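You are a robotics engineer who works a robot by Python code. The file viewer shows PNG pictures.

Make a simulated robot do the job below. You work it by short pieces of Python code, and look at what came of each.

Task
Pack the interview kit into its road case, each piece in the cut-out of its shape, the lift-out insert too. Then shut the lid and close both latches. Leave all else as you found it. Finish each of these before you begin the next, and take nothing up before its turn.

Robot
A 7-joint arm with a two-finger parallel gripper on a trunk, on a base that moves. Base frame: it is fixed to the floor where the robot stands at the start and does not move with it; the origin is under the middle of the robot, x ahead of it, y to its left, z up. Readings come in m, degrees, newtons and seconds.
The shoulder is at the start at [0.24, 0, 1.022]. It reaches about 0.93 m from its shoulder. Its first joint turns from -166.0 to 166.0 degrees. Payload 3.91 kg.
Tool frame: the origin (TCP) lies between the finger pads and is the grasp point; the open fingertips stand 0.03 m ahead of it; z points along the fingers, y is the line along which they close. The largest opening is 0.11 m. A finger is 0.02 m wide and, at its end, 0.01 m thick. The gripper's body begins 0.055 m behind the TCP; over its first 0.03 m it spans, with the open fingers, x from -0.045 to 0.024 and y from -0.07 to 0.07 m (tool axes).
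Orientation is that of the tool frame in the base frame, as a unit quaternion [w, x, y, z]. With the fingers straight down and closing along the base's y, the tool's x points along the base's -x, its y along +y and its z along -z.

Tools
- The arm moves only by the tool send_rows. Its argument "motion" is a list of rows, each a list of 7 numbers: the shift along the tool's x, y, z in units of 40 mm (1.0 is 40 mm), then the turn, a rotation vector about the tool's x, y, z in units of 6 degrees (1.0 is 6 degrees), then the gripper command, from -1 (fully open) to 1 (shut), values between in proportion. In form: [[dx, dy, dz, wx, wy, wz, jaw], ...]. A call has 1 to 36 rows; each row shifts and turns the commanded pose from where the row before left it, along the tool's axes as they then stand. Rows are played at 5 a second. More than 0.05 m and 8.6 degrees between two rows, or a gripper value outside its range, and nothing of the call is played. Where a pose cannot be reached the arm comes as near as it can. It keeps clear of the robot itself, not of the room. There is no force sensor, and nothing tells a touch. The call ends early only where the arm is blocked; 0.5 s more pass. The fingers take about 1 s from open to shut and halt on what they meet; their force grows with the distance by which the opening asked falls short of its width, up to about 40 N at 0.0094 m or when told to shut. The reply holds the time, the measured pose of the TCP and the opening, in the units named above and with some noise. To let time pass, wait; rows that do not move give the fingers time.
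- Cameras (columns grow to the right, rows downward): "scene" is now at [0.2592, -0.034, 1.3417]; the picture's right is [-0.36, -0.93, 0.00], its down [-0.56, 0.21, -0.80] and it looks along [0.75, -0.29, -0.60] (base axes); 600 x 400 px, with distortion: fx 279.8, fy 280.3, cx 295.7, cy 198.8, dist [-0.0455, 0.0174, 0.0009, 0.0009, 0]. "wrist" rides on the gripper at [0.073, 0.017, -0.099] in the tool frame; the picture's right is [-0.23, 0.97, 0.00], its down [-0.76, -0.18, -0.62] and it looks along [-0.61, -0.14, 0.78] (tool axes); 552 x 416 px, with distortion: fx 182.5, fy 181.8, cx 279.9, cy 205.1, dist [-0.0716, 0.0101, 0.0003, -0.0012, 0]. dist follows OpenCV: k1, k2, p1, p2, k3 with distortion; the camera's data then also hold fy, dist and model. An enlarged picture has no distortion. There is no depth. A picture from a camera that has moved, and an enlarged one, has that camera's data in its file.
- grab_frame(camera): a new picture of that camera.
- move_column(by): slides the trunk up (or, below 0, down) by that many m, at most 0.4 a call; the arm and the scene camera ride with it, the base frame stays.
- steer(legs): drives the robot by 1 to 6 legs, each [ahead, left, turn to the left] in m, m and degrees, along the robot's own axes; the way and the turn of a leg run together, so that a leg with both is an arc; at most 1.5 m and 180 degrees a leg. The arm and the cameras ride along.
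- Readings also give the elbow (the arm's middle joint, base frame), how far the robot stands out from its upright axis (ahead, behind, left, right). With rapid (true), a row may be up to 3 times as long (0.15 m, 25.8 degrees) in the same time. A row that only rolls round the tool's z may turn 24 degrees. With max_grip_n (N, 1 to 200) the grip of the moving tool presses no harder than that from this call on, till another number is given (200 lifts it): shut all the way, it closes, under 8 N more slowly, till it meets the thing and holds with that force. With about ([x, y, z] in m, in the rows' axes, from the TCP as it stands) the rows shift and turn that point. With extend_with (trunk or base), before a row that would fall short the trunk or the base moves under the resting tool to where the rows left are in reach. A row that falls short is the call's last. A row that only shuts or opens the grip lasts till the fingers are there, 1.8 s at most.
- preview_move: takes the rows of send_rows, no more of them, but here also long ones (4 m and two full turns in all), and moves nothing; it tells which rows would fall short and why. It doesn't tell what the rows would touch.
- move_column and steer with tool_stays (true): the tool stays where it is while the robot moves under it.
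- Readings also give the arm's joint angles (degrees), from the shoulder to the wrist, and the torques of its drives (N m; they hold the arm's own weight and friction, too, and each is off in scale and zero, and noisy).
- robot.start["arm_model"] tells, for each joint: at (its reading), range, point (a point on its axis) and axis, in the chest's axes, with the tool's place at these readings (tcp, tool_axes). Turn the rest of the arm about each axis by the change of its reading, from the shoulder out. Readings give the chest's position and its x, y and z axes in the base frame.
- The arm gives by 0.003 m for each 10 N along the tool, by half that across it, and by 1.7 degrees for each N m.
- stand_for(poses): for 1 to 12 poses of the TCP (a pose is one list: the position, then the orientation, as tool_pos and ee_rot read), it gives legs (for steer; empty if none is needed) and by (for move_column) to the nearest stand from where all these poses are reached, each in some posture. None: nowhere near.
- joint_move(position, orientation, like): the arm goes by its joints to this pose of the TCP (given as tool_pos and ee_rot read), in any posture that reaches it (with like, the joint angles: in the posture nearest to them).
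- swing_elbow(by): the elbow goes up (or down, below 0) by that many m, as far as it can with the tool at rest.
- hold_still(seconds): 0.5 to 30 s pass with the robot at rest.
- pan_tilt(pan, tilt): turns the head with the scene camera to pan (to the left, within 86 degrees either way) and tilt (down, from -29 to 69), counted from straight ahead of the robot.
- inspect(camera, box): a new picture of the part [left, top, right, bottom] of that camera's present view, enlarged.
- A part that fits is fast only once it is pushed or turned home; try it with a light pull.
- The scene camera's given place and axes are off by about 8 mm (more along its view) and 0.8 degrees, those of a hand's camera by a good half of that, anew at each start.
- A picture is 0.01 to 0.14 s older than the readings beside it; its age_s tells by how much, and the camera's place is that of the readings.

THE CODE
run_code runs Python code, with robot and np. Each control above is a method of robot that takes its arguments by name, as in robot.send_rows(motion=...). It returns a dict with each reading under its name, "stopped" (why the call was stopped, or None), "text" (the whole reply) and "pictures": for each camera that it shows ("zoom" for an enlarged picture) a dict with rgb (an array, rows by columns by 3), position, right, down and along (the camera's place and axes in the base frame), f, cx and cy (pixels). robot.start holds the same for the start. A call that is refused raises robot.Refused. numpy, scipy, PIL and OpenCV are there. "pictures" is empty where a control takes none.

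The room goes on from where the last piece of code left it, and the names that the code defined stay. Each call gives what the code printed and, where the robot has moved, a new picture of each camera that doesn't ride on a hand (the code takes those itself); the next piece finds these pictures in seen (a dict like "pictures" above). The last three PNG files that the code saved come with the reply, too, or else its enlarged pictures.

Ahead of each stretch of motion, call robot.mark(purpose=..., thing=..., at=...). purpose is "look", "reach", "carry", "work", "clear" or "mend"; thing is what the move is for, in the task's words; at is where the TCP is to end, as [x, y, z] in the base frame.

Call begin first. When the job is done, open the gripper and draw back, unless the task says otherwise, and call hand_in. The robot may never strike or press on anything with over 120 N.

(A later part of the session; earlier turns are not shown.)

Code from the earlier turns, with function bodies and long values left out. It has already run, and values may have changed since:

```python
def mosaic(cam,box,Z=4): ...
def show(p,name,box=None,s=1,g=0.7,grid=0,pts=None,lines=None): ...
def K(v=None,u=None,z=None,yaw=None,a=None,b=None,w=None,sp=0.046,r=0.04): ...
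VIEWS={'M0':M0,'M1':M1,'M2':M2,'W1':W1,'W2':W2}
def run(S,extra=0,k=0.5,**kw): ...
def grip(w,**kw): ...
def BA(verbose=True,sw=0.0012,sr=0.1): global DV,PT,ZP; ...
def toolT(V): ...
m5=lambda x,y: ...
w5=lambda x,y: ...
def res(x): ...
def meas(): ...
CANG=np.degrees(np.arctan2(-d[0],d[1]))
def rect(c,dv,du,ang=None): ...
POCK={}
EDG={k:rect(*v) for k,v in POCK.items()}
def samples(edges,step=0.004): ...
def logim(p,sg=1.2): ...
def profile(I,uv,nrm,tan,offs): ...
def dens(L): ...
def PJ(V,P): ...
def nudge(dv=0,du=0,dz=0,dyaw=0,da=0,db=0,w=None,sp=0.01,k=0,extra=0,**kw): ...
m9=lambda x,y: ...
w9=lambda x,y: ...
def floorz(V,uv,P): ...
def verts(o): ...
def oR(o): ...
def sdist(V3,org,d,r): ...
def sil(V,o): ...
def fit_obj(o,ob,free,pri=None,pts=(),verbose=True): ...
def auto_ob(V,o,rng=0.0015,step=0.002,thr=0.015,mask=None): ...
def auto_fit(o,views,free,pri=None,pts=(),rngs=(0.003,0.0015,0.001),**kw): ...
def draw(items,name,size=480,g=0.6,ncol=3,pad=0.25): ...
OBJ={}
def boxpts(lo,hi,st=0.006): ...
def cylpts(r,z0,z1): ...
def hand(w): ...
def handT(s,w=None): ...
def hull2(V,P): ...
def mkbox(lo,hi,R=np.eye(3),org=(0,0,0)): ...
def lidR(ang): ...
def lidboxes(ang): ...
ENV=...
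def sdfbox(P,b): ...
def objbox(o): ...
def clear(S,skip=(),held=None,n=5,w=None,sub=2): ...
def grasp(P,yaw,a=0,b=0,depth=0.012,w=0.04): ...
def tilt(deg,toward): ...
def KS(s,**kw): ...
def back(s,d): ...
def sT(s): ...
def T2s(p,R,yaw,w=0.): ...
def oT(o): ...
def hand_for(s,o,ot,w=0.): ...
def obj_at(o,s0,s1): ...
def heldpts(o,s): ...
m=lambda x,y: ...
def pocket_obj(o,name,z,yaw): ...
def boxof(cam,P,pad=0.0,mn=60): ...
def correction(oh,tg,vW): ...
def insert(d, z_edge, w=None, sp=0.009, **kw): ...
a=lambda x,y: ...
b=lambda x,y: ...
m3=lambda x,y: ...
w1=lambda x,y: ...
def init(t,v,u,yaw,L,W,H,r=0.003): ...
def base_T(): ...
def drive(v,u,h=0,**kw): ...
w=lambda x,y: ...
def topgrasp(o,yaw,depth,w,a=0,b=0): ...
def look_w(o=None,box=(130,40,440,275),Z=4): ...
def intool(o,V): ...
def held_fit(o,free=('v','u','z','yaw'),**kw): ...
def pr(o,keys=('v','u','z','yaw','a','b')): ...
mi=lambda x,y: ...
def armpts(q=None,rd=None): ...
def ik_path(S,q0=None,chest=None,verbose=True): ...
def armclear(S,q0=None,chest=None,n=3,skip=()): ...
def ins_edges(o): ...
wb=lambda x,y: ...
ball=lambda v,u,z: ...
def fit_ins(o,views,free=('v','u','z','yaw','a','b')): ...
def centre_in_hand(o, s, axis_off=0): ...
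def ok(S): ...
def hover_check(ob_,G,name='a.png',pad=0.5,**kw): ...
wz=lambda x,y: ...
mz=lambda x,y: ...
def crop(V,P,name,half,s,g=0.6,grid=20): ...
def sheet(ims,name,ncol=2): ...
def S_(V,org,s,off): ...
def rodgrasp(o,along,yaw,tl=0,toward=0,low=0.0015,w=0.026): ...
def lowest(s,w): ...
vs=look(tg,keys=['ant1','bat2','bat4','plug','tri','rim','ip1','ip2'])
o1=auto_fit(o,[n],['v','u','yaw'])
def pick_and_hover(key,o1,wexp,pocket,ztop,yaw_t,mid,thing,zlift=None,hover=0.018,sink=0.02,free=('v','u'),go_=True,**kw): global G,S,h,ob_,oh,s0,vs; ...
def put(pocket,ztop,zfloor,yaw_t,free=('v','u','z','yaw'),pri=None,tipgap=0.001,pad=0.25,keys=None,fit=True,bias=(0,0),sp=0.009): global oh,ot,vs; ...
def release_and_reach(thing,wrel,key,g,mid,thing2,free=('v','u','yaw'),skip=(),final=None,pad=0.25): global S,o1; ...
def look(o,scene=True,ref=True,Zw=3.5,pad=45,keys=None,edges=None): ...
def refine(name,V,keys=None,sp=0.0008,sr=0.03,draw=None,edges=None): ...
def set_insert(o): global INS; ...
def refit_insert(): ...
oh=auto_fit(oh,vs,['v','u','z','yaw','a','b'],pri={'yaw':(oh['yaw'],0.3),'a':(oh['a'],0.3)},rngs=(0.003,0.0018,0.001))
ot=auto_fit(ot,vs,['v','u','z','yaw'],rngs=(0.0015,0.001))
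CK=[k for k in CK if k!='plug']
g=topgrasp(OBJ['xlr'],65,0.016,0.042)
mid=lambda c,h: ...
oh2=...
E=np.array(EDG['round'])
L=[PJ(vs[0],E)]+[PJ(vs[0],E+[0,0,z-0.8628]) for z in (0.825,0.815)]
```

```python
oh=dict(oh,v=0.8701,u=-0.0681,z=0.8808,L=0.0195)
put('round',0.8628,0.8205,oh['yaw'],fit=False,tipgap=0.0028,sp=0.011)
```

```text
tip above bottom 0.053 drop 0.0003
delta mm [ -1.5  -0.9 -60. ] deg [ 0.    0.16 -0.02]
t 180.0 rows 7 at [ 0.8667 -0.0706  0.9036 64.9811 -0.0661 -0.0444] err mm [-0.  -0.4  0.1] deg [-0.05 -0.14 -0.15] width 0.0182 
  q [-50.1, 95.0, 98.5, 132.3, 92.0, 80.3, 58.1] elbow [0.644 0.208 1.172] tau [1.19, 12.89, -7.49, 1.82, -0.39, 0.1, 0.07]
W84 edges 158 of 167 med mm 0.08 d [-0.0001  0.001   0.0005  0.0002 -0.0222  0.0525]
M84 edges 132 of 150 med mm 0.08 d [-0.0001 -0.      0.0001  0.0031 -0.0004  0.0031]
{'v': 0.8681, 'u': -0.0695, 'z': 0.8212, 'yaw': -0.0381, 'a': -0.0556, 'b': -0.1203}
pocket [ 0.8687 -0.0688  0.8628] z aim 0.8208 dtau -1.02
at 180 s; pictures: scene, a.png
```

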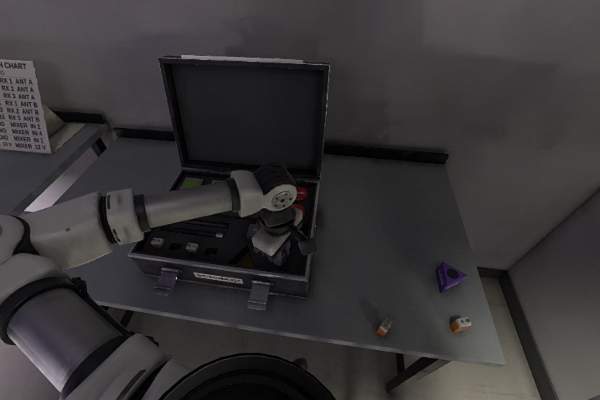

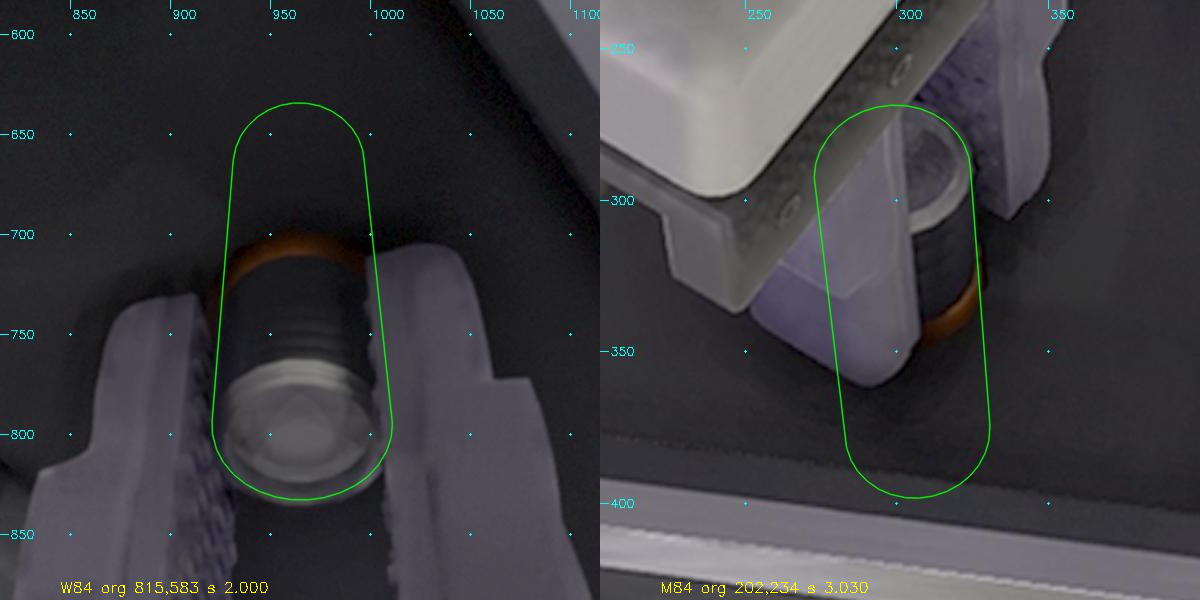

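```python
OBJ['xlr']=pocket_obj(ot,'round',0.8185,0); EDG.pop('round',None); CK=[k for k in CK if k!='round']
its=[]
for k in ('flag','bat2','bat3'):
    VIEWS['T'+k]=mosaic('scene',boxof('scene',verts(OBJ[k]),10),Z=6)
    o=auto_fit(OBJ[k],['T'+k],['v','u','yaw']); pr(OBJ[k]); its.append(('T'+k,o))
draw(its,'a.png',size=480,pad=0.2)
```

```text
{'v': (0.9081, 0.0001), 'u': (-0.4779, 0.0001), 'yaw': (-89.9162, 0.122)} n 123 med mm 0.15 max 0.8
{'v': 0.9081, 'u': -0.4778, 'z': 0.7776, 'yaw': -89.961, 'a': 0.0, 'b': 0.0}
{'v': (0.7701, 0.0001), 'u': (-0.3143, 0.0001), 'yaw': (-30.8836, 0.32)} n 61 med mm 0.15 max 0.5
{'v': 0.7703, 'u': -0.314, 'z': 0.7776, 'yaw': -30.5087, 'a': 0.0, 'b': 0.0}
{'v': (0.7973, 0.0001), 'u': (-0.4814, 0.0001), 'yaw': (-73.9445, 0.3423)} n 66 med mm 0.12 max 1.0
{'v': 0.7975, 'u': -0.4814, 'z': 0.7776, 'yaw': -73.0263, 'a': 0.0, 'b': 0.0}
at 180 s; pictures: a.png
```

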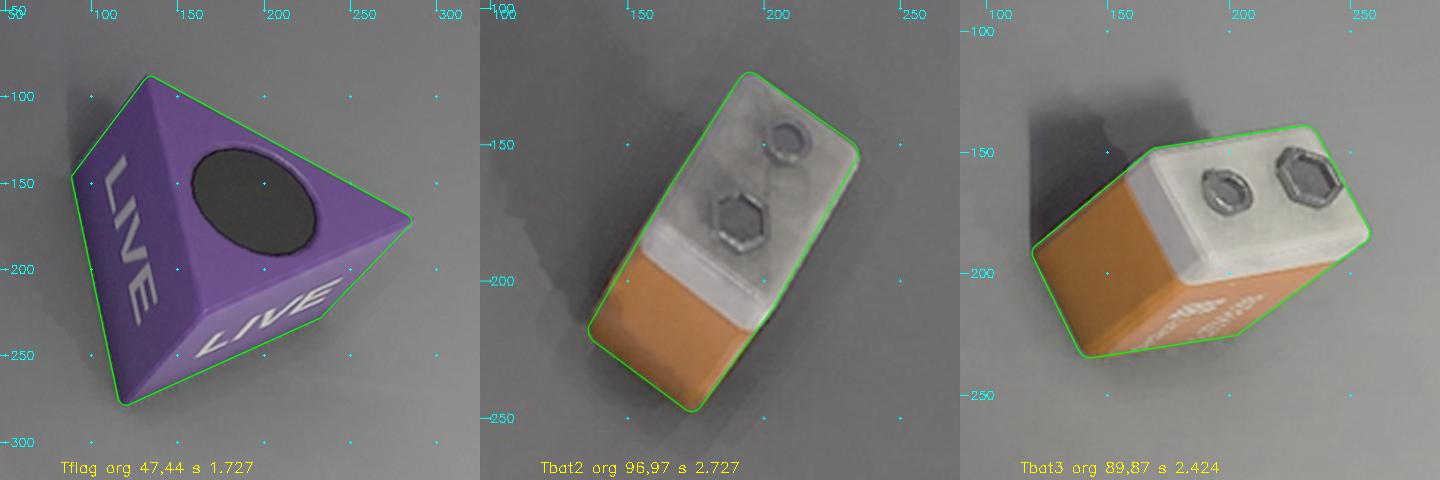

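```python
OBJ['flag']['yaw']=30.05
g=topgrasp(OBJ['flag'],120.05,0.013,0.072); g[:2]+=0.0085*np.array([np.cos(np.radians(30)),np.sin(np.radians(30))])
mid=lambda c,g:[K(z=0.94,sp=0.025,r=0.015),K(0.885,-0.20,0.94,82,0,0,0.05,r=0.05),K(g[0],g[1],0.905,120.05,0,0,0.072,r=0.03)]
release_and_reach('XLR adapter',0.028,'flag',g,mid,'mic flag',skip=('flag',))
```

```text
clear: [(('fing', 'xlr'), 3.9, 0.0), (('fing', 'caseF'), 12.9, 0.0), (('fing', 'plug'), 26.6, 0.0), (('fing', 'caseR'), 26.8, 2.5), (('fing', 'foamF'), 27.4, 0.0)]
ik end q [ 18.  89. 103.  96.  93.  77. -30.] max err 0.0002
arm: [(('elbow', 'caseR'), 162, 13), (('elbow', 'caseF'), 172, 13), (('fore', 'caseF'), 181, 0)] elbow end [ 0.88  -0.123  1.13 ]
OK
grip: t 180.5 width 0.0281 at [ 0.8666 -0.0707  0.9035 64.9733 -0.0663 -0.0437] 
t 183.9 rows 13 at [  0.9145  -0.4747   0.8439 120.2228   0.0353  -0.0617] err mm [-0.9 -1.2 -0.9] deg [ 0.17  0.04 -0.06] width 0.0724 
  q [18.4, 87.2, 102.5, 95.6, 94.2, 77.9, -30.0] elbow [ 0.881 -0.121  1.127] tau [1.1, 18.33, -9.26, 1.74, -0.14, 0.05, 0.03]
{'v': (0.9059, 0.0), 'u': (-0.4793, 0.0001), 'yaw': (30.1848, 0.1099)} n 125 med mm 0.18 max 0.7
top centre in tool mm [-1.   9.4 16. ] yaw obj-tool -0.17
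C86 edges 341 of 440 med mm 0.01 d [-0.0001 -0.0001  0.0002  0.0087  0.0084 -0.0088]
at 184 s; pictures: scene, a.png, b.png
```

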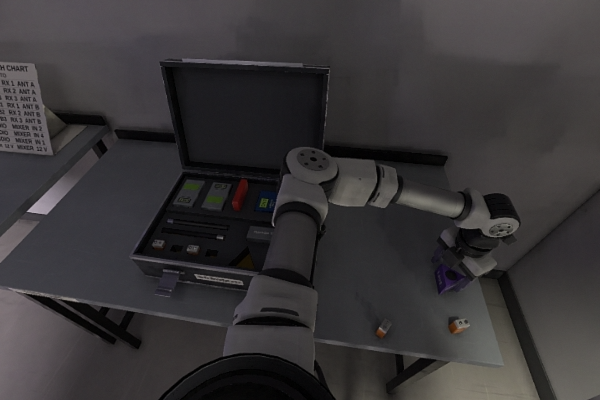

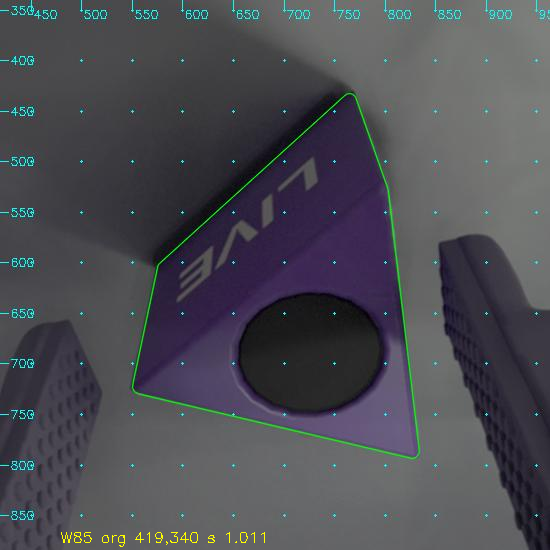

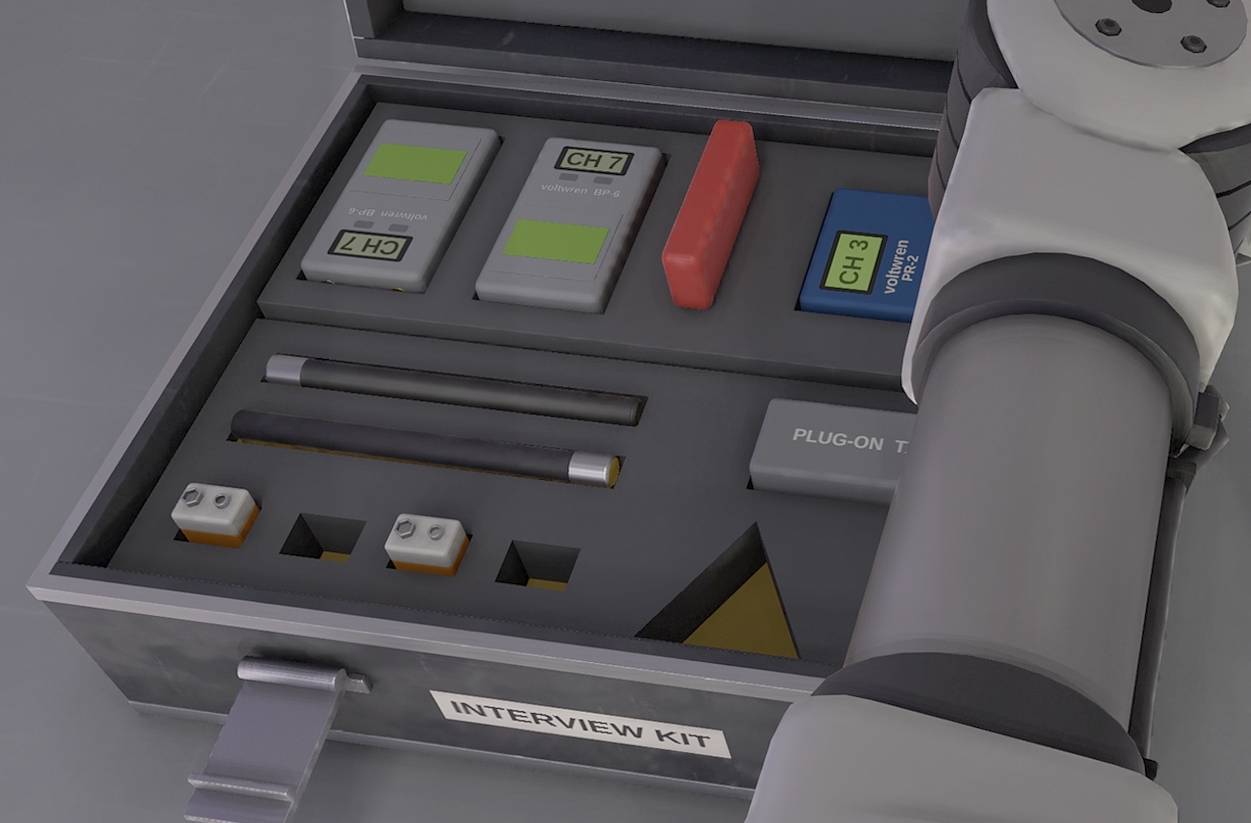

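```python
mid=lambda c,h:[K(c[0]-0.003,c[1]+0.01,0.975,sp=0.035,r=0.07),K(h[0],h[1]-0.03,0.982,h[3],0,0,r=0.02)]
pick_and_hover('flag',o1,0.052,'tri',0.8628,CANG,mid,'mic flag',hover=0.02,sink=0.032,free=('v','u','yaw'),pad=0.25)
```

```text
grip: t 184.9 width 0.0518 at [  0.9145  -0.4746   0.844  120.223    0.0345  -0.067 ] 
{'v': (0.9066, 0.0), 'u': (-0.4789, 0.0001), 'yaw': (30.3539, 0.1183)} n 125 med mm 0.17 max 1.1
top centre in tool mm [-0.9  8.6 16.1] yaw obj-tool 0.0
hover [ 0.8696  0.0201  0.9491 89.8321  0.0827 -0.0812  0.    ]
clear: [(('held', 'caseF'), 12.9, 15.0), (('held', 'table'), 16.7, 0.0), (('held', 'plug'), 19.9, 15.0), (('held', 'foamF'), 20.0, 15.0), (('held', 'xlr'), 26.8, 12.5)]
ik end q [-62.  92.  91. 128.  89.  88.  50.] max err 0.0
arm: [(('elbow', 'caseR'), 159, 0), (('elbow', 'caseF'), 169, 0), (('elbow', 'foamF'), 182, 0)] elbow end [0.573 0.227 1.165]
OK
t 188.5 rows 16 at [ 0.8689  0.0203  0.9489 89.5316  0.1428 -0.069 ] err mm [-0.7  0.2 -0.2] deg [-0.3   0.06  0.01] width 0.0518 
  q [-61.9, 90.8, 90.0, 127.5, 89.5, 89.5, 49.9] elbow [0.573 0.226 1.155] tau [0.17, 14.29, -8.59, 1.77, -0.12, 0.13, -0.03]
W88 edges 127 of 172 med mm 0.08 d [-0.0008 -0.0005  0.0006  0.0161 -0.0024 -0.0082]
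M88 edges 125 of 140 med mm 0.0 d [-0.0001 -0.0001  0.      0.0045 -0.0038 -0.001 ]
{'v': 0.8613, 'u': 0.0213, 'z': 0.8822, 'yaw': -0.3835, 'a': 0.0952, 'b': 0.0103}
[0.861  0.0211 0.8628]
at 189 s; pictures: scene, a.png
```

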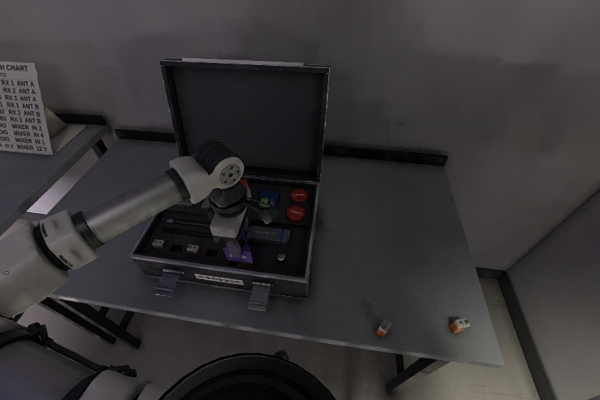

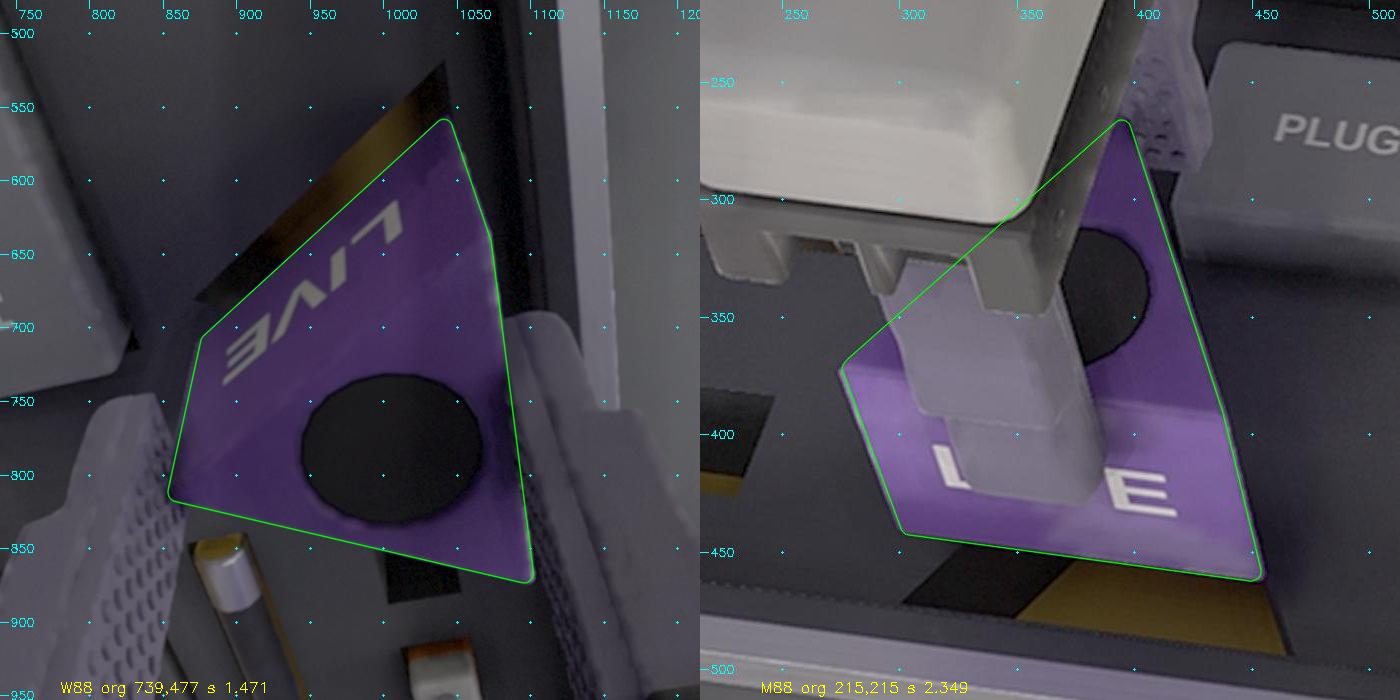

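```python
put('tri',0.8628,0.830,CANG,tipgap=0.0065,bias=(0.0003,0),sp=0.009,pri={'yaw':(oh['yaw'],0.3),'z':(oh['z'],0.0007)})
```

```text
{'v': (0.8611, 0.0), 'u': (0.0207, 0.0001), 'z': (0.8829, 0.0001), 'yaw': (-0.5222, 0.0725)} n 227 med mm 0.09 max 1.0
tip above bottom 0.0355 drop 0.0038
delta mm [  0.2   0.6 -49.1] deg [ 0.36 -0.09 -0.01]
t 190.1 rows 6 at [ 0.8703  0.0201  0.8998 90.1934  0.0949 -0.0245] err mm [ 0.9 -0.7 -0.1] deg [0.16 0.08 0.06] width 0.0518 
  q [-61.6, 87.9, 95.8, 126.8, 95.4, 86.7, 49.5] elbow [0.576 0.228 1.128] tau [-0.04, 13.67, -8.48, 2.04, -0.08, 0.02, -0.01]
W89 edges 91 of 118 med mm 0.11 d [-0.0009 -0.0002  0.0019  0.0013 -0.0021  0.004 ]
M89 edges 125 of 134 med mm 0.09 d [-0.0002 -0.0001  0.0001  0.0029 -0.0072  0.0023]
{'v': 0.862, 'u': 0.0215, 'z': 0.8321, 'yaw': 0.0589, 'a': 0.0144, 'b': 0.1021}
pocket [0.861  0.0211 0.8628] z aim 0.8338 dtau -0.62
at 190 s; pictures: scene, a.png
```

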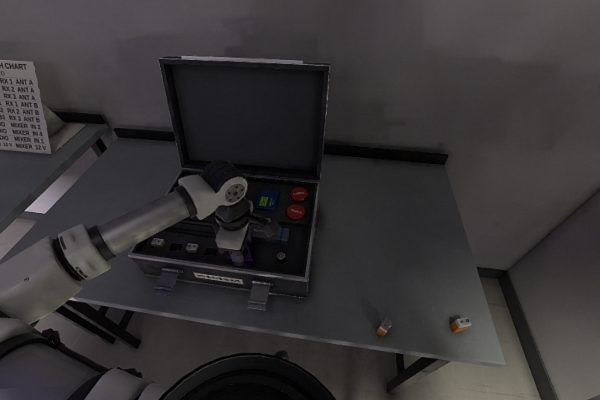

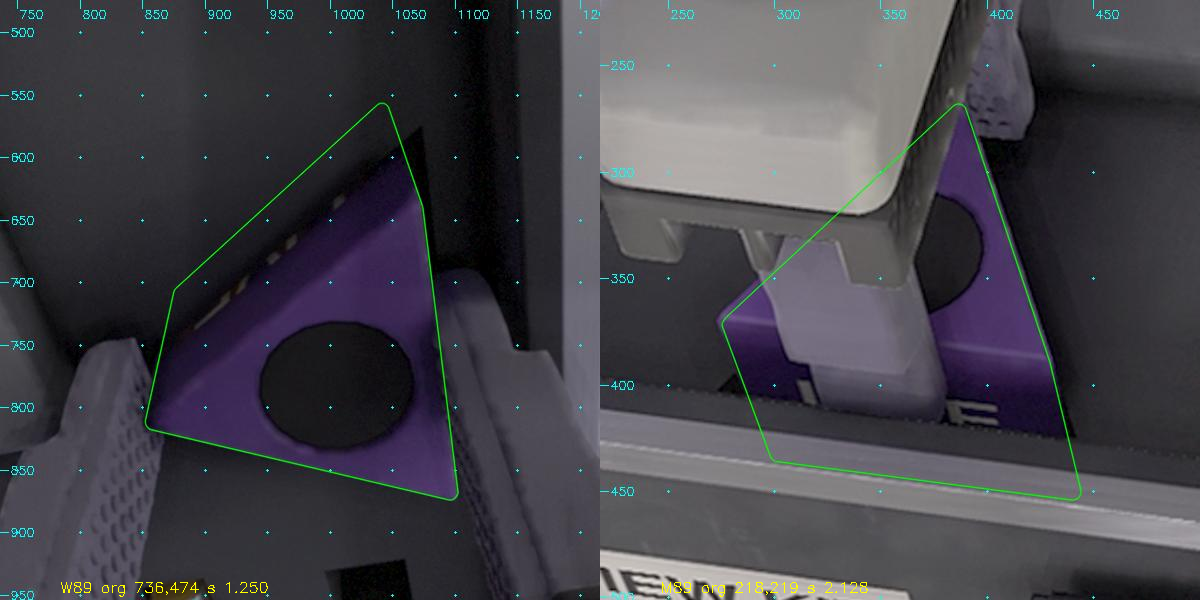

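```python
OBJ['flag']=pocket_obj(ot,'tri',0.830,CANG); EDG.pop('tri',None); CK=[k for k in CK if k!='tri']
OBJ['bat2'].update(v=0.7701,u=-0.3143,yaw=-30.8); OBJ['bat3'].update(v=0.7973,u=-0.4814,yaw=-73.7)
g=topgrasp(OBJ['bat2'],149.2,0.014,0.038)
mid=lambda c,g:[K(z=0.945,sp=0.025,r=0.015),K(0.81,-0.19,0.945,125,0,0,0.045,r=0.05),K(g[0],g[1],0.90,149.2,0,0,0.038,r=0.03)]
release_and_reach('mic flag',0.057,'bat2',g,mid,'9 V battery',skip=('flag',))
```

```text
clear: [(('fing', 'caseF'), 2.4, 0.0), (('fing', 'bat2'), 10.7, 11.0), (('fing', 'plug'), 11.6, 0.0), (('fing', 'foamF'), 22.4, 0.0), (('fing', 'xlr'), 28.7, 3.5)]
ik end q [ -9.  83. 107. 137. 107.  84. -75.] max err 0.0002
arm: [(('elbow', 'caseF'), 111, 13), (('elbow', 'caseR'), 117, 13), (('fore', 'caseF'), 131, 13)] elbow end [0.833 0.039 1.092]
OK
grip: t 191.1 width 0.0566 at [ 0.8702  0.0201  0.8997 90.1964  0.0942 -0.0303] 
t 194.2 rows 13 at [  0.7713  -0.3156   0.8402 149.2727  -0.0179   0.0615] err mm [ 1.2 -1.3  1.3] deg [ 0.07 -0.02  0.06] width 0.0384 
  q [-8.6, 81.6, 108.0, 136.2, 108.9, 83.9, -74.1] elbow [0.832 0.039 1.096] tau [-0.23, 12.09, -7.03, 3.31, -0.05, 0.04, -0.05]
{'v': (0.7688, 0.0001), 'u': (-0.3149, 0.0001), 'yaw': (-24.0592, 0.4246)} n 58 med mm 0.21 max 1.0
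top centre in tool mm [-3.1 -0.1 16.8] yaw obj-tool 6.64
C91 edges 314 of 392 med mm 0.1 d [-0.0002 -0.      0.0003  0.0148  0.0111 -0.0129]
at 194 s; pictures: scene, a.png, b.png
```

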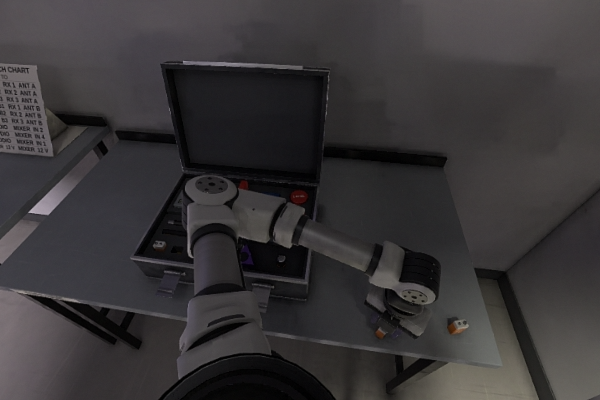

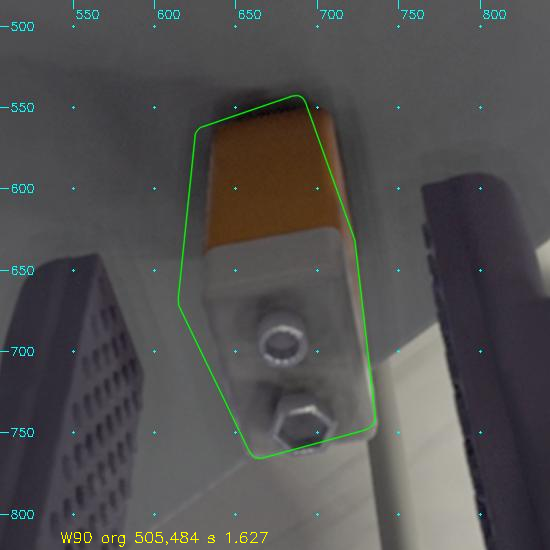

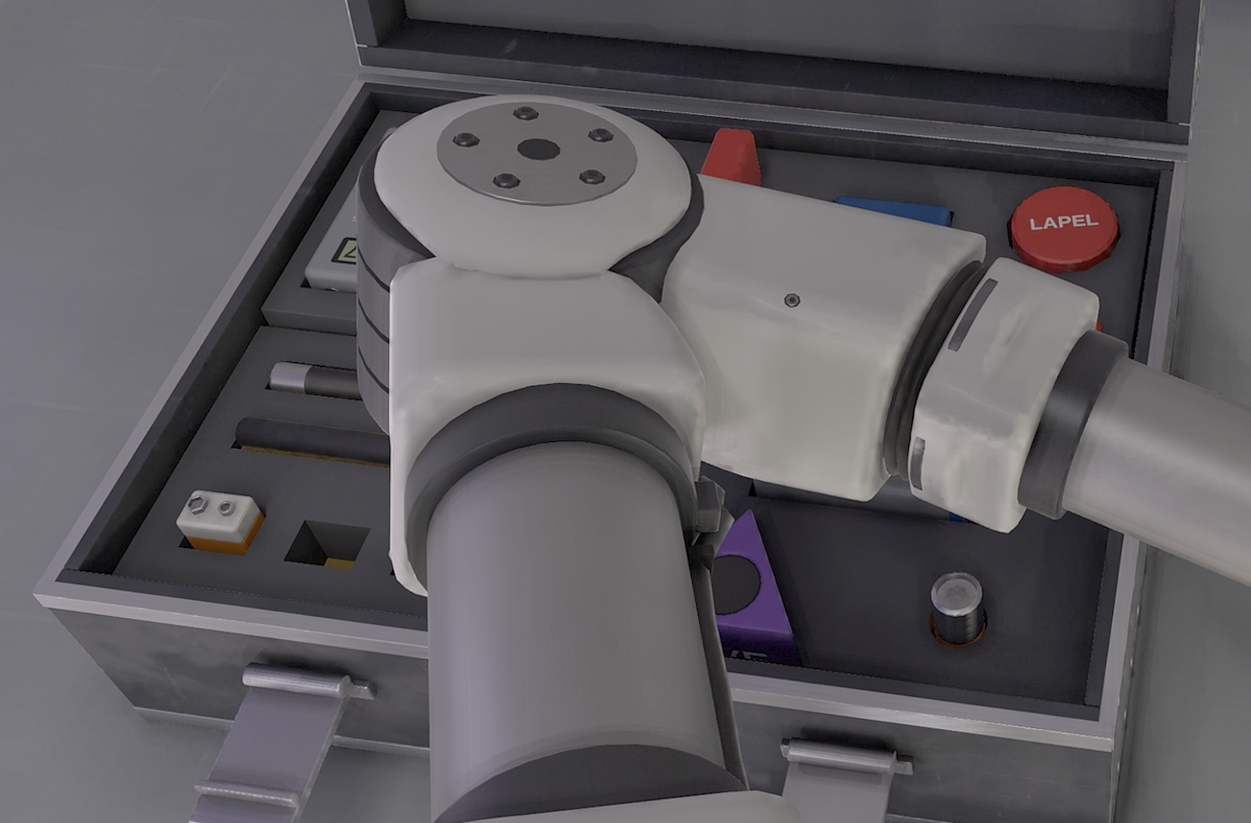

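```python
ob=[('W90',q) for q in [(636,572),(633,600),(630,635),(628,660),(636,700),(649,745),(660,556),(690,551),(709,565),(715,600),(722,640),(728,690),(734,735),(670,762),(725,744)]]
o1=fit_obj(OBJ['bat2'],ob,['v','u','yaw'],pri={'yaw':(-30.8,0.7)}); intool(o1,'W90'); draw([('W90',o1)],'a.png',size=550)
```

```text
{'v': (0.7673, 0.0002), 'u': (-0.3151, 0.0002), 'yaw': (-32.1409, 0.5859)} n 15 med mm 0.12 max 1.8
top centre in tool mm [-4.3  0.9 16.8] yaw obj-tool -1.44
at 194 s; pictures: a.png
```

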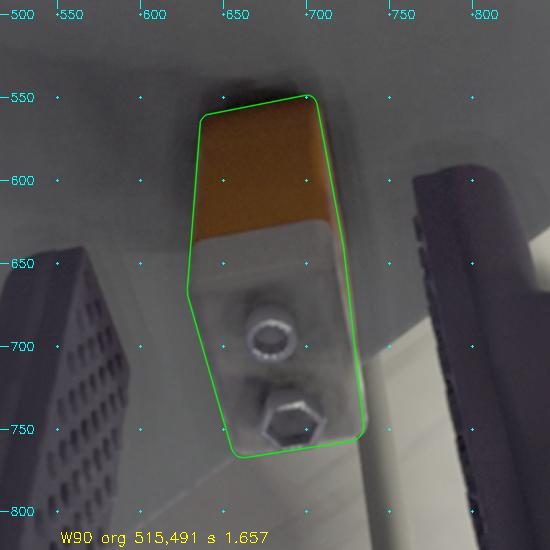

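```python
mid=lambda c,h:[K(c[0]+0.02,c[1]+0.005,0.965,sp=0.035,r=0.06),K(0.855,-0.05,0.972,115,0,0,r=0.05),K(h[0],h[1]-0.005,0.968,h[3],0,0,r=0.02)]
pick_and_hover('bat2',o1,0.016,'bat2',0.8628,-90+CANG,mid,'9 V battery',hover=0.02,sink=0.028,pad=0.4)
```

```text
grip: t 194.9 width 0.0157 at [  0.7712  -0.3155   0.8402 149.2748  -0.0855   0.0096] 
{'v': (0.7679, 0.0001), 'u': (-0.3145, 0.0001)} n 50 med mm 0.32 max 0.7
top centre in tool mm [-3.9  0.1 16.8] yaw obj-tool 0.0
hover [ 0.8676  0.1909  0.9449 89.8328  0.0798  0.0958  0.    ]
clear: [(('held', 'table'), 16.4, 0.0), (('held', 'foamF'), 20.0, 15.0), (('held', 'bat1'), 20.2, 15.0), (('held', 'bat4'), 20.3, 15.0), (('held', 'xlr'), 22.9, 8.0)]
ik end q [-72.  86.  89. 109.  93.  92.  78.] max err 0.0003
arm: [(('elbow', 'caseF'), 113, 0), (('elbow', 'caseR'), 118, 0), (('fore', 'caseF'), 132, 0)] elbow end [0.509 0.231 1.138]
OK
t 198.6 rows 16 at [ 0.869   0.1915  0.946  89.992   0.3161 -0.1318] err mm [1.4 0.6 1.2] deg [ 0.16  0.24 -0.23] width 0.0155 
  q [-71.8, 87.0, 86.8, 109.0, 92.1, 93.9, 78.0] elbow [0.512 0.231 1.126] tau [0.26, 16.47, -9.61, 1.97, -0.07, 0.05, -0.02]
W93 edges 182 of 203 med mm 0.08 d [-0.0016 -0.0016  0.001   0.0164 -0.0012  0.0086]
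M93 edges 120 of 155 med mm 0.08 d [ 0.0001 -0.0001  0.0002  0.0021  0.0103  0.004 ]
{'v': 0.8703, 'u': 0.1948, 'z': 0.8827, 'yaw': -89.9578, 'a': 0.2647, 'b': -0.1428}
[0.8675 0.1948 0.8628]
at 199 s; pictures: scene, a.png
```

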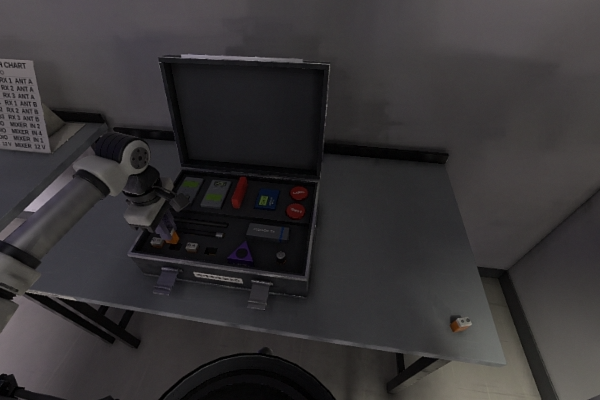

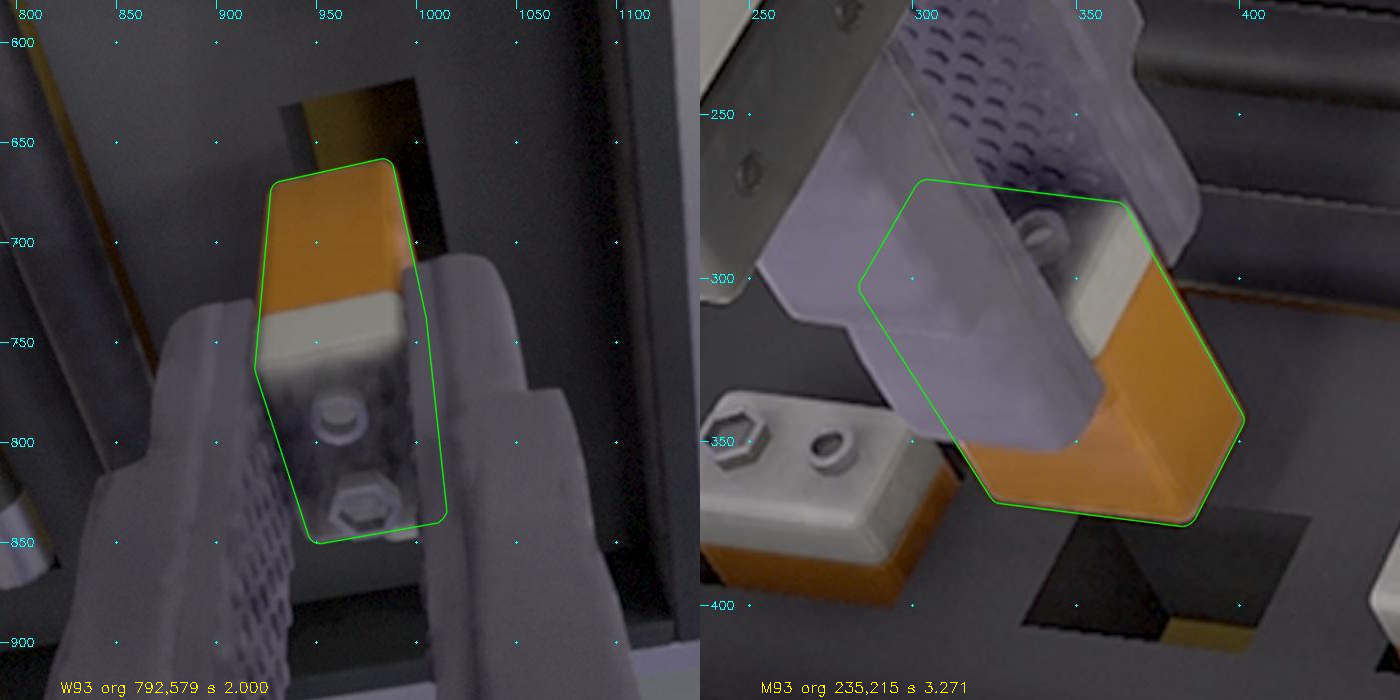

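```python
put('bat2',0.8628,0.834,-90+CANG,tipgap=0.0035,pri={'yaw':(oh['yaw'],0.3),'z':(oh['z'],0.0007)})
```

```text
{'v': (0.8698, 0.0001), 'u': (0.1942, 0.0001), 'z': (0.8838, 0.0002), 'yaw': (-88.4819, 0.3414)} n 117 med mm 0.16 max 0.8
tip above bottom 0.0309 drop 0.0014
delta mm [ -2.3   0.9 -48.3] deg [-1.69 -0.26  0.14]
t 200.4 rows 6 at [ 0.8667  0.1906  0.8966 88.3057 -0.0821  0.2296] err mm [ 0.6 -1.5 -0.5] deg [ 0.08 -0.02  0.11] width 0.0155 
  q [-72.2, 83.9, 91.8, 108.7, 96.3, 90.4, 80.1] elbow [0.506 0.23  1.102] tau [0.56, 15.93, -8.96, 2.81, -0.17, 0.0, -0.02]
W94 edges 94 of 101 med mm 0.06 d [-0.001  -0.0003  0.0005 -0.0001 -0.0098  0.0051]
M94 edges 120 of 147 med mm 0.1 d [-0.     -0.0001  0.0001  0.0031  0.0044  0.0071]
{'v': 0.867, 'u': 0.1938, 'z': 0.8349, 'yaw': -90.1371, 'a': -0.0674, 'b': 0.2191}
pocket [0.8675 0.1948 0.8628] z aim 0.8354 dtau -0.54
at 200 s; pictures: scene, a.png
```

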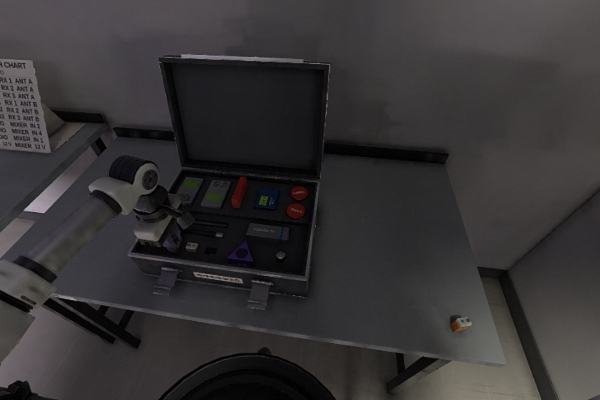

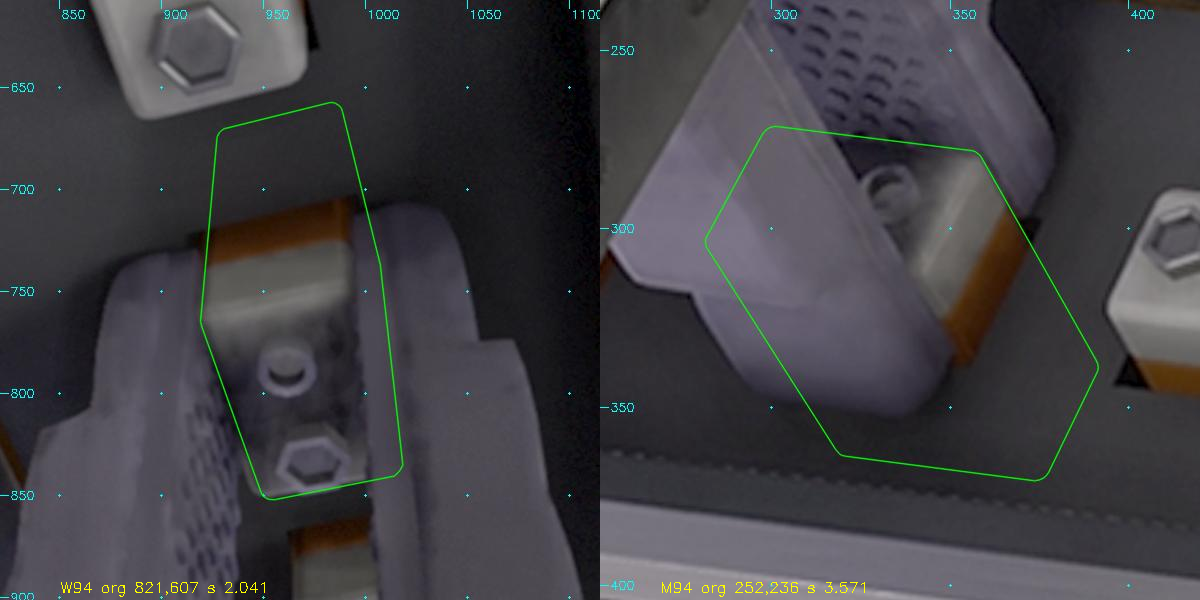

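```python
OBJ['batC']=pocket_obj(ot,'bat2',0.834,90); EDG.pop('bat2',None); CK=[k for k in CK if k!='bat2']
OBJ['bat3'].update(v=0.7950,u=-0.4826)
g=topgrasp(OBJ['bat3'],106.3,0.014,0.038)
mid=lambda c,g:[K(z=0.945,sp=0.025,r=0.015),K(0.83,-0.20,0.945,100,0,0,0.038,r=0.06),K(g[0],g[1],0.90,106.3,0,0,0.038,r=0.03)]
release_and_reach('9 V battery',0.024,'bat3',g,mid,'last 9 V battery',free=('v','u'))
```

```text
clear: [(('fing', 'batC'), 4.3, 0.0), (('fing', 'bat3'), 10.7, 18.0), (('fing', 'caseF'), 13.7, 0.0), (('fing', 'foamF'), 20.3, 0.0), (('fing', 'bat4'), 20.4, 0.0)]
ik end q [ 20.  79.  98. 112. 103.  87. -34.] max err 0.0002
arm: [(('elbow', 'caseR'), 113, 20), (('elbow', 'caseF'), 118, 20), (('upper', 'caseR'), 130, 20)] elbow end [ 0.874 -0.131  1.073]
OK
grip: t 201.2 width 0.0239 at [ 0.8667  0.1906  0.8966 88.3092 -0.0854  0.2287] 
t 205.6 rows 20 at [  0.7947  -0.4825   0.8377 106.0733  -0.1723   0.2687] err mm [-0.3  0.1 -1.2] deg [-0.23 -0.17  0.27] width 0.0364 
  q [19.3, 79.6, 98.5, 112.3, 102.7, 85.9, -33.8] elbow [ 0.873 -0.126  1.075] tau [0.24, 14.97, -8.98, 3.19, -0.04, -0.06, -0.01]
{'v': (0.7956, 0.0001), 'u': (-0.4818, 0.0001)} n 68 med mm 0.25 max 0.7
top centre in tool mm [-0.7 -1.3 15. ] yaw obj-tool 0.26
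C96 edges 274 of 370 med mm 0.0 d [ 0.     -0.0001  0.0002  0.0079  0.0074 -0.0075]
at 206 s; pictures: scene, a.png, b.png
```

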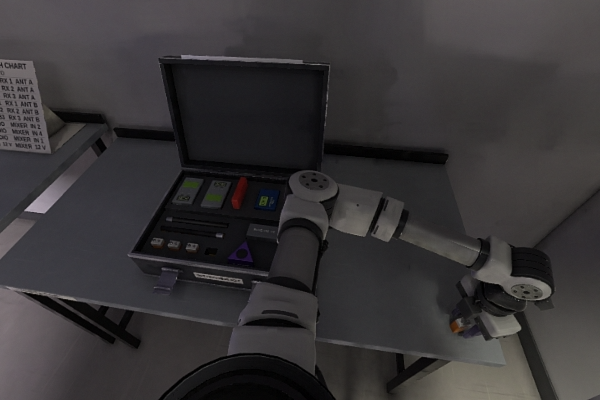

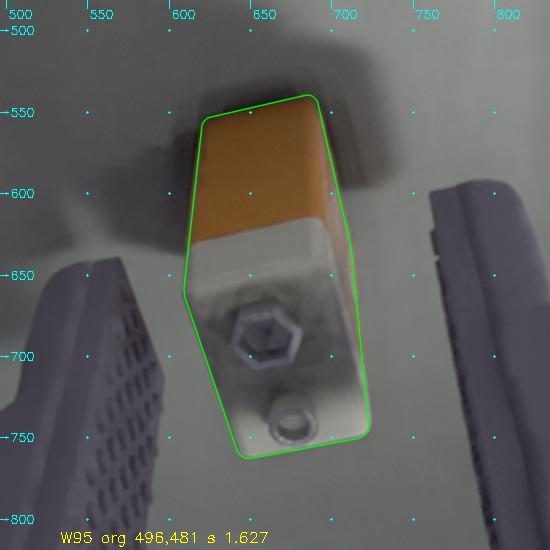

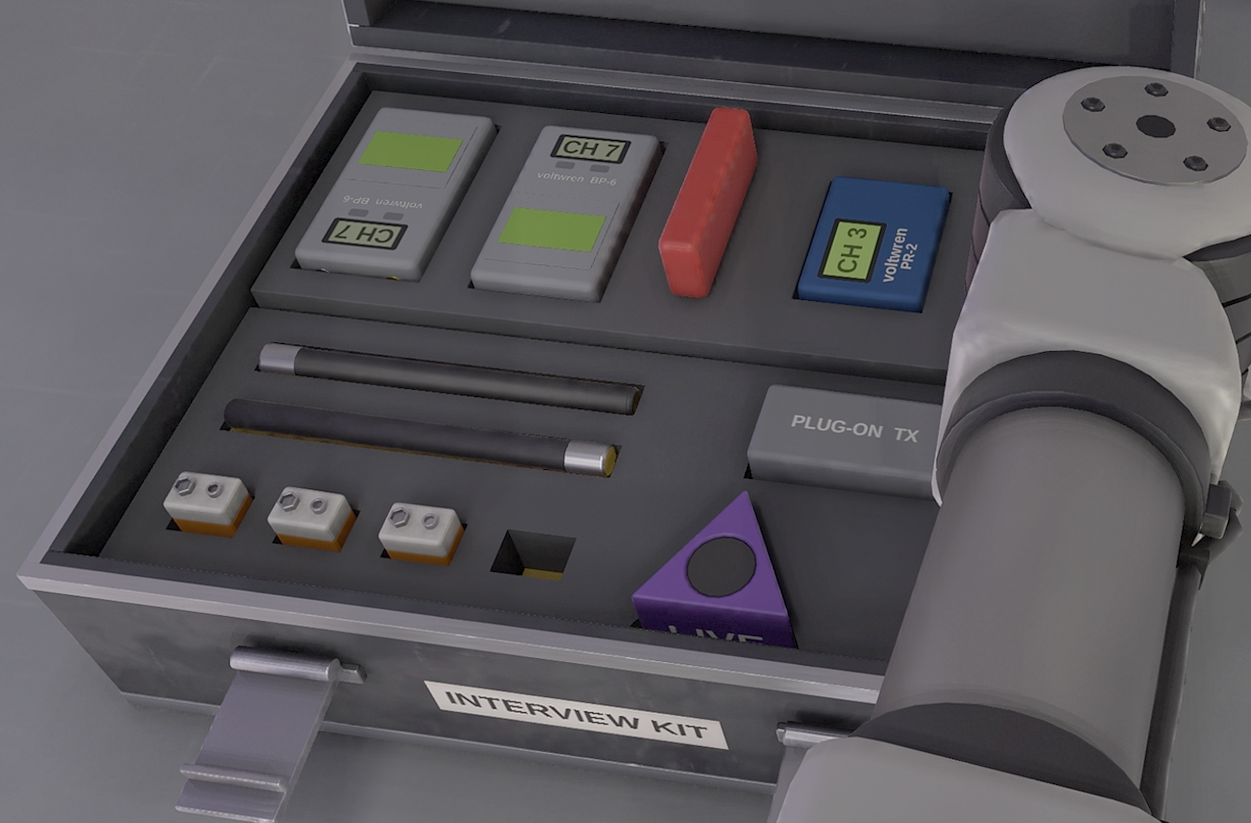

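```python
mid=lambda c,h:[K(c[0]+0.01,c[1]+0.015,0.955,sp=0.035,r=0.07),K(0.852,-0.12,0.972,97,0,0,r=0.05),K(h[0],h[1]-0.005,0.968,h[3],0,0,r=0.02)]
pick_and_hover('bat3',o1,0.016,'bat4',0.8628,-90+CANG,mid,'last 9 V battery',hover=0.02,sink=0.028,pad=0.4)
```

```text
grip: t 206.3 width 0.0159 at [  0.7939  -0.4822   0.8389 106.1312  -0.2252   0.3109] 
{'v': (0.7944, 0.0001), 'u': (-0.4823, 0.0001)} n 58 med mm 0.22 max 0.7
top centre in tool mm [-0.5 -0.1 15.3] yaw obj-tool -0.0
hover [ 0.8672  0.1025  0.9434 89.8332 -0.0989  0.3974  0.    ]
clear: [(('held', 'table'), 15.5, 0.0), (('held', 'foamF'), 20.0, 17.0), (('held', 'bat4'), 20.1, 17.0), (('held', 'xlr'), 24.0, 12.0), (('held', 'caseR'), 26.9, 10.0)]
ik end q [-68.  83.  85. 120.  94.  98.  64.] max err 0.0002
arm: [(('elbow', 'caseR'), 114, 0), (('elbow', 'caseF'), 119, 0), (('upper', 'caseR'), 132, 0)] elbow end [0.533 0.231 1.102]
OK
t 210.3 rows 18 at [ 0.8652  0.1043  0.9444 89.7683  0.0863  0.2857] err mm [-2.   1.8  1. ] deg [-0.06  0.19 -0.11] width 0.0157 
  q [-68.7, 86.6, 85.4, 120.1, 90.6, 95.9, 64.1] elbow [0.533 0.234 1.113] tau [0.55, 14.64, -8.92, 1.59, -0.16, -0.06, 0.03]
W98 edges 106 of 117 med mm 0.07 d [-0.0012  0.0002 -0.0002  0.0047 -0.0091 -0.0051]
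M98 edges 98 of 103 med mm 0.01 d [ 0.     -0.0001  0.0001  0.0034  0.0071  0.0027]
{'v': 0.8664, 'u': 0.1046, 'z': 0.8833, 'yaw': -90.2394, 'a': 0.2155, 'b': -0.0866}
[0.8673 0.1029 0.8628]
at 210 s; pictures: scene, a.png
```

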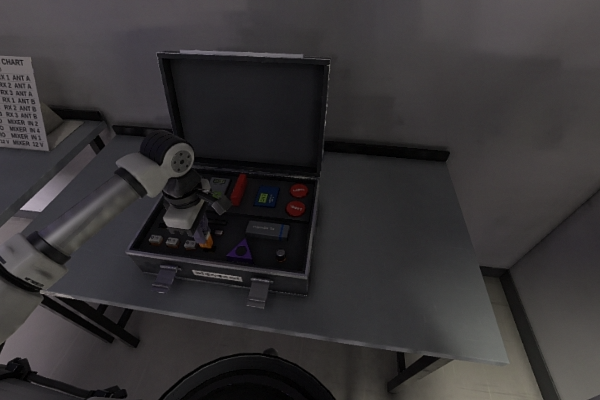

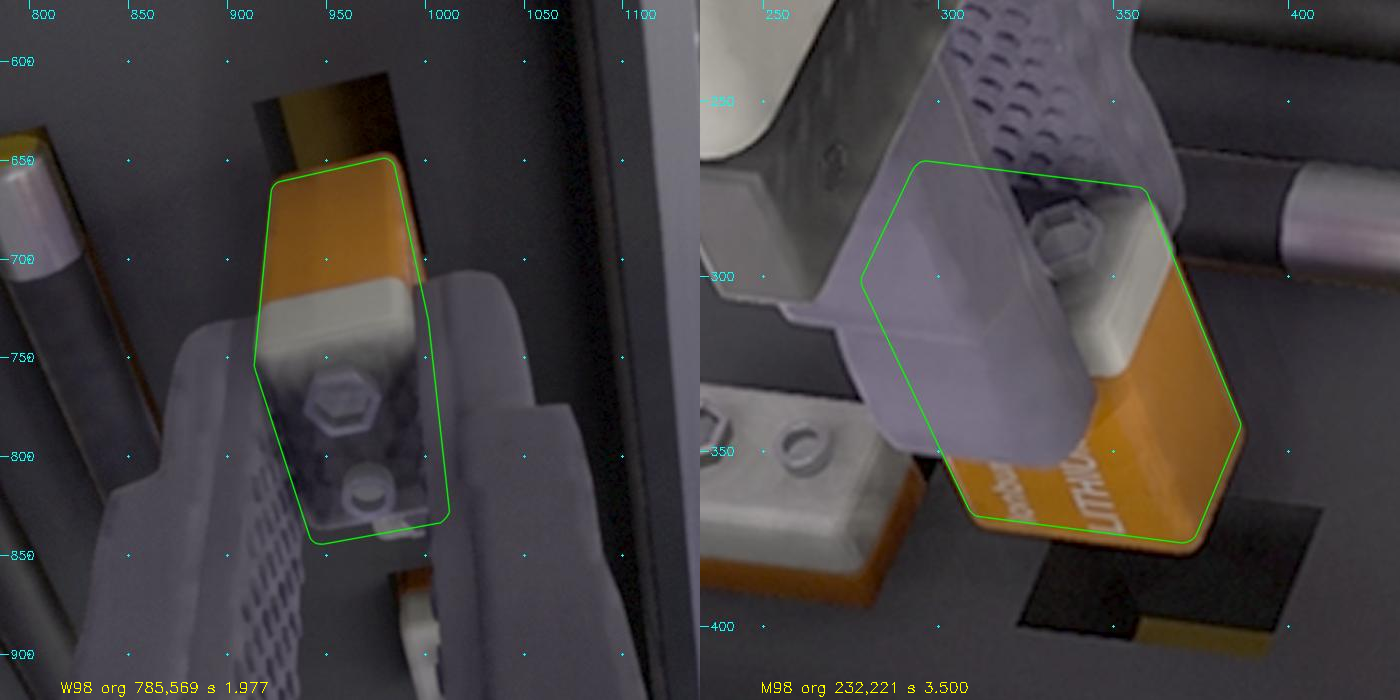

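```python
oh=auto_fit(dict(oh,z=oh['z']-0.002),vs,['v','u','z'],rngs=(0.0015,0.001)); draw([(v,oh) for v in vs],'b.png',size=450,pad=0.2)
put('bat4',0.8628,0.834,-90+CANG,tipgap=0.0035,fit=False)
```

```text
{'v': (0.8665, 0.0001), 'u': (0.1046, 0.0001), 'z': (0.8809, 0.0002)} n 109 med mm 0.17 max 0.9
tip above bottom 0.0328 drop 0.0003
delta mm [  0.9  -1.5 -46.6] deg [ 0.07 -0.22  0.09]
t 211.8 rows 6 at [ 0.8668  0.1012  0.9005 89.8534  0.2184  0.3091] err mm [-0.2 -0.7  3.2] deg [-0.02  0.44 -0.12] width 0.0157 
  q [-68.6, 83.9, 90.8, 120.2, 95.7, 92.7, 63.8] elbow [0.531 0.23  1.095] tau [1.39, 14.27, -8.72, 3.08, -0.54, -0.23, -0.09]
W99 edges 74 of 82 med mm 0.08 d [-0.001  -0.0005  0.0021  0.0079 -0.0002  0.0132]
M99 edges 72 of 82 med mm 0.0 d [ 0.     -0.0002  0.      0.0091  0.0016  0.0055]
{'v': 0.8674, 'u': 0.1028, 'z': 0.8348, 'yaw': -90.0784, 'a': 0.3214, 'b': -0.0422}
pocket [0.8673 0.1029 0.8628] z aim 0.8343 dtau -0.37
at 212 s; pictures: scene, b.png, a.png
```

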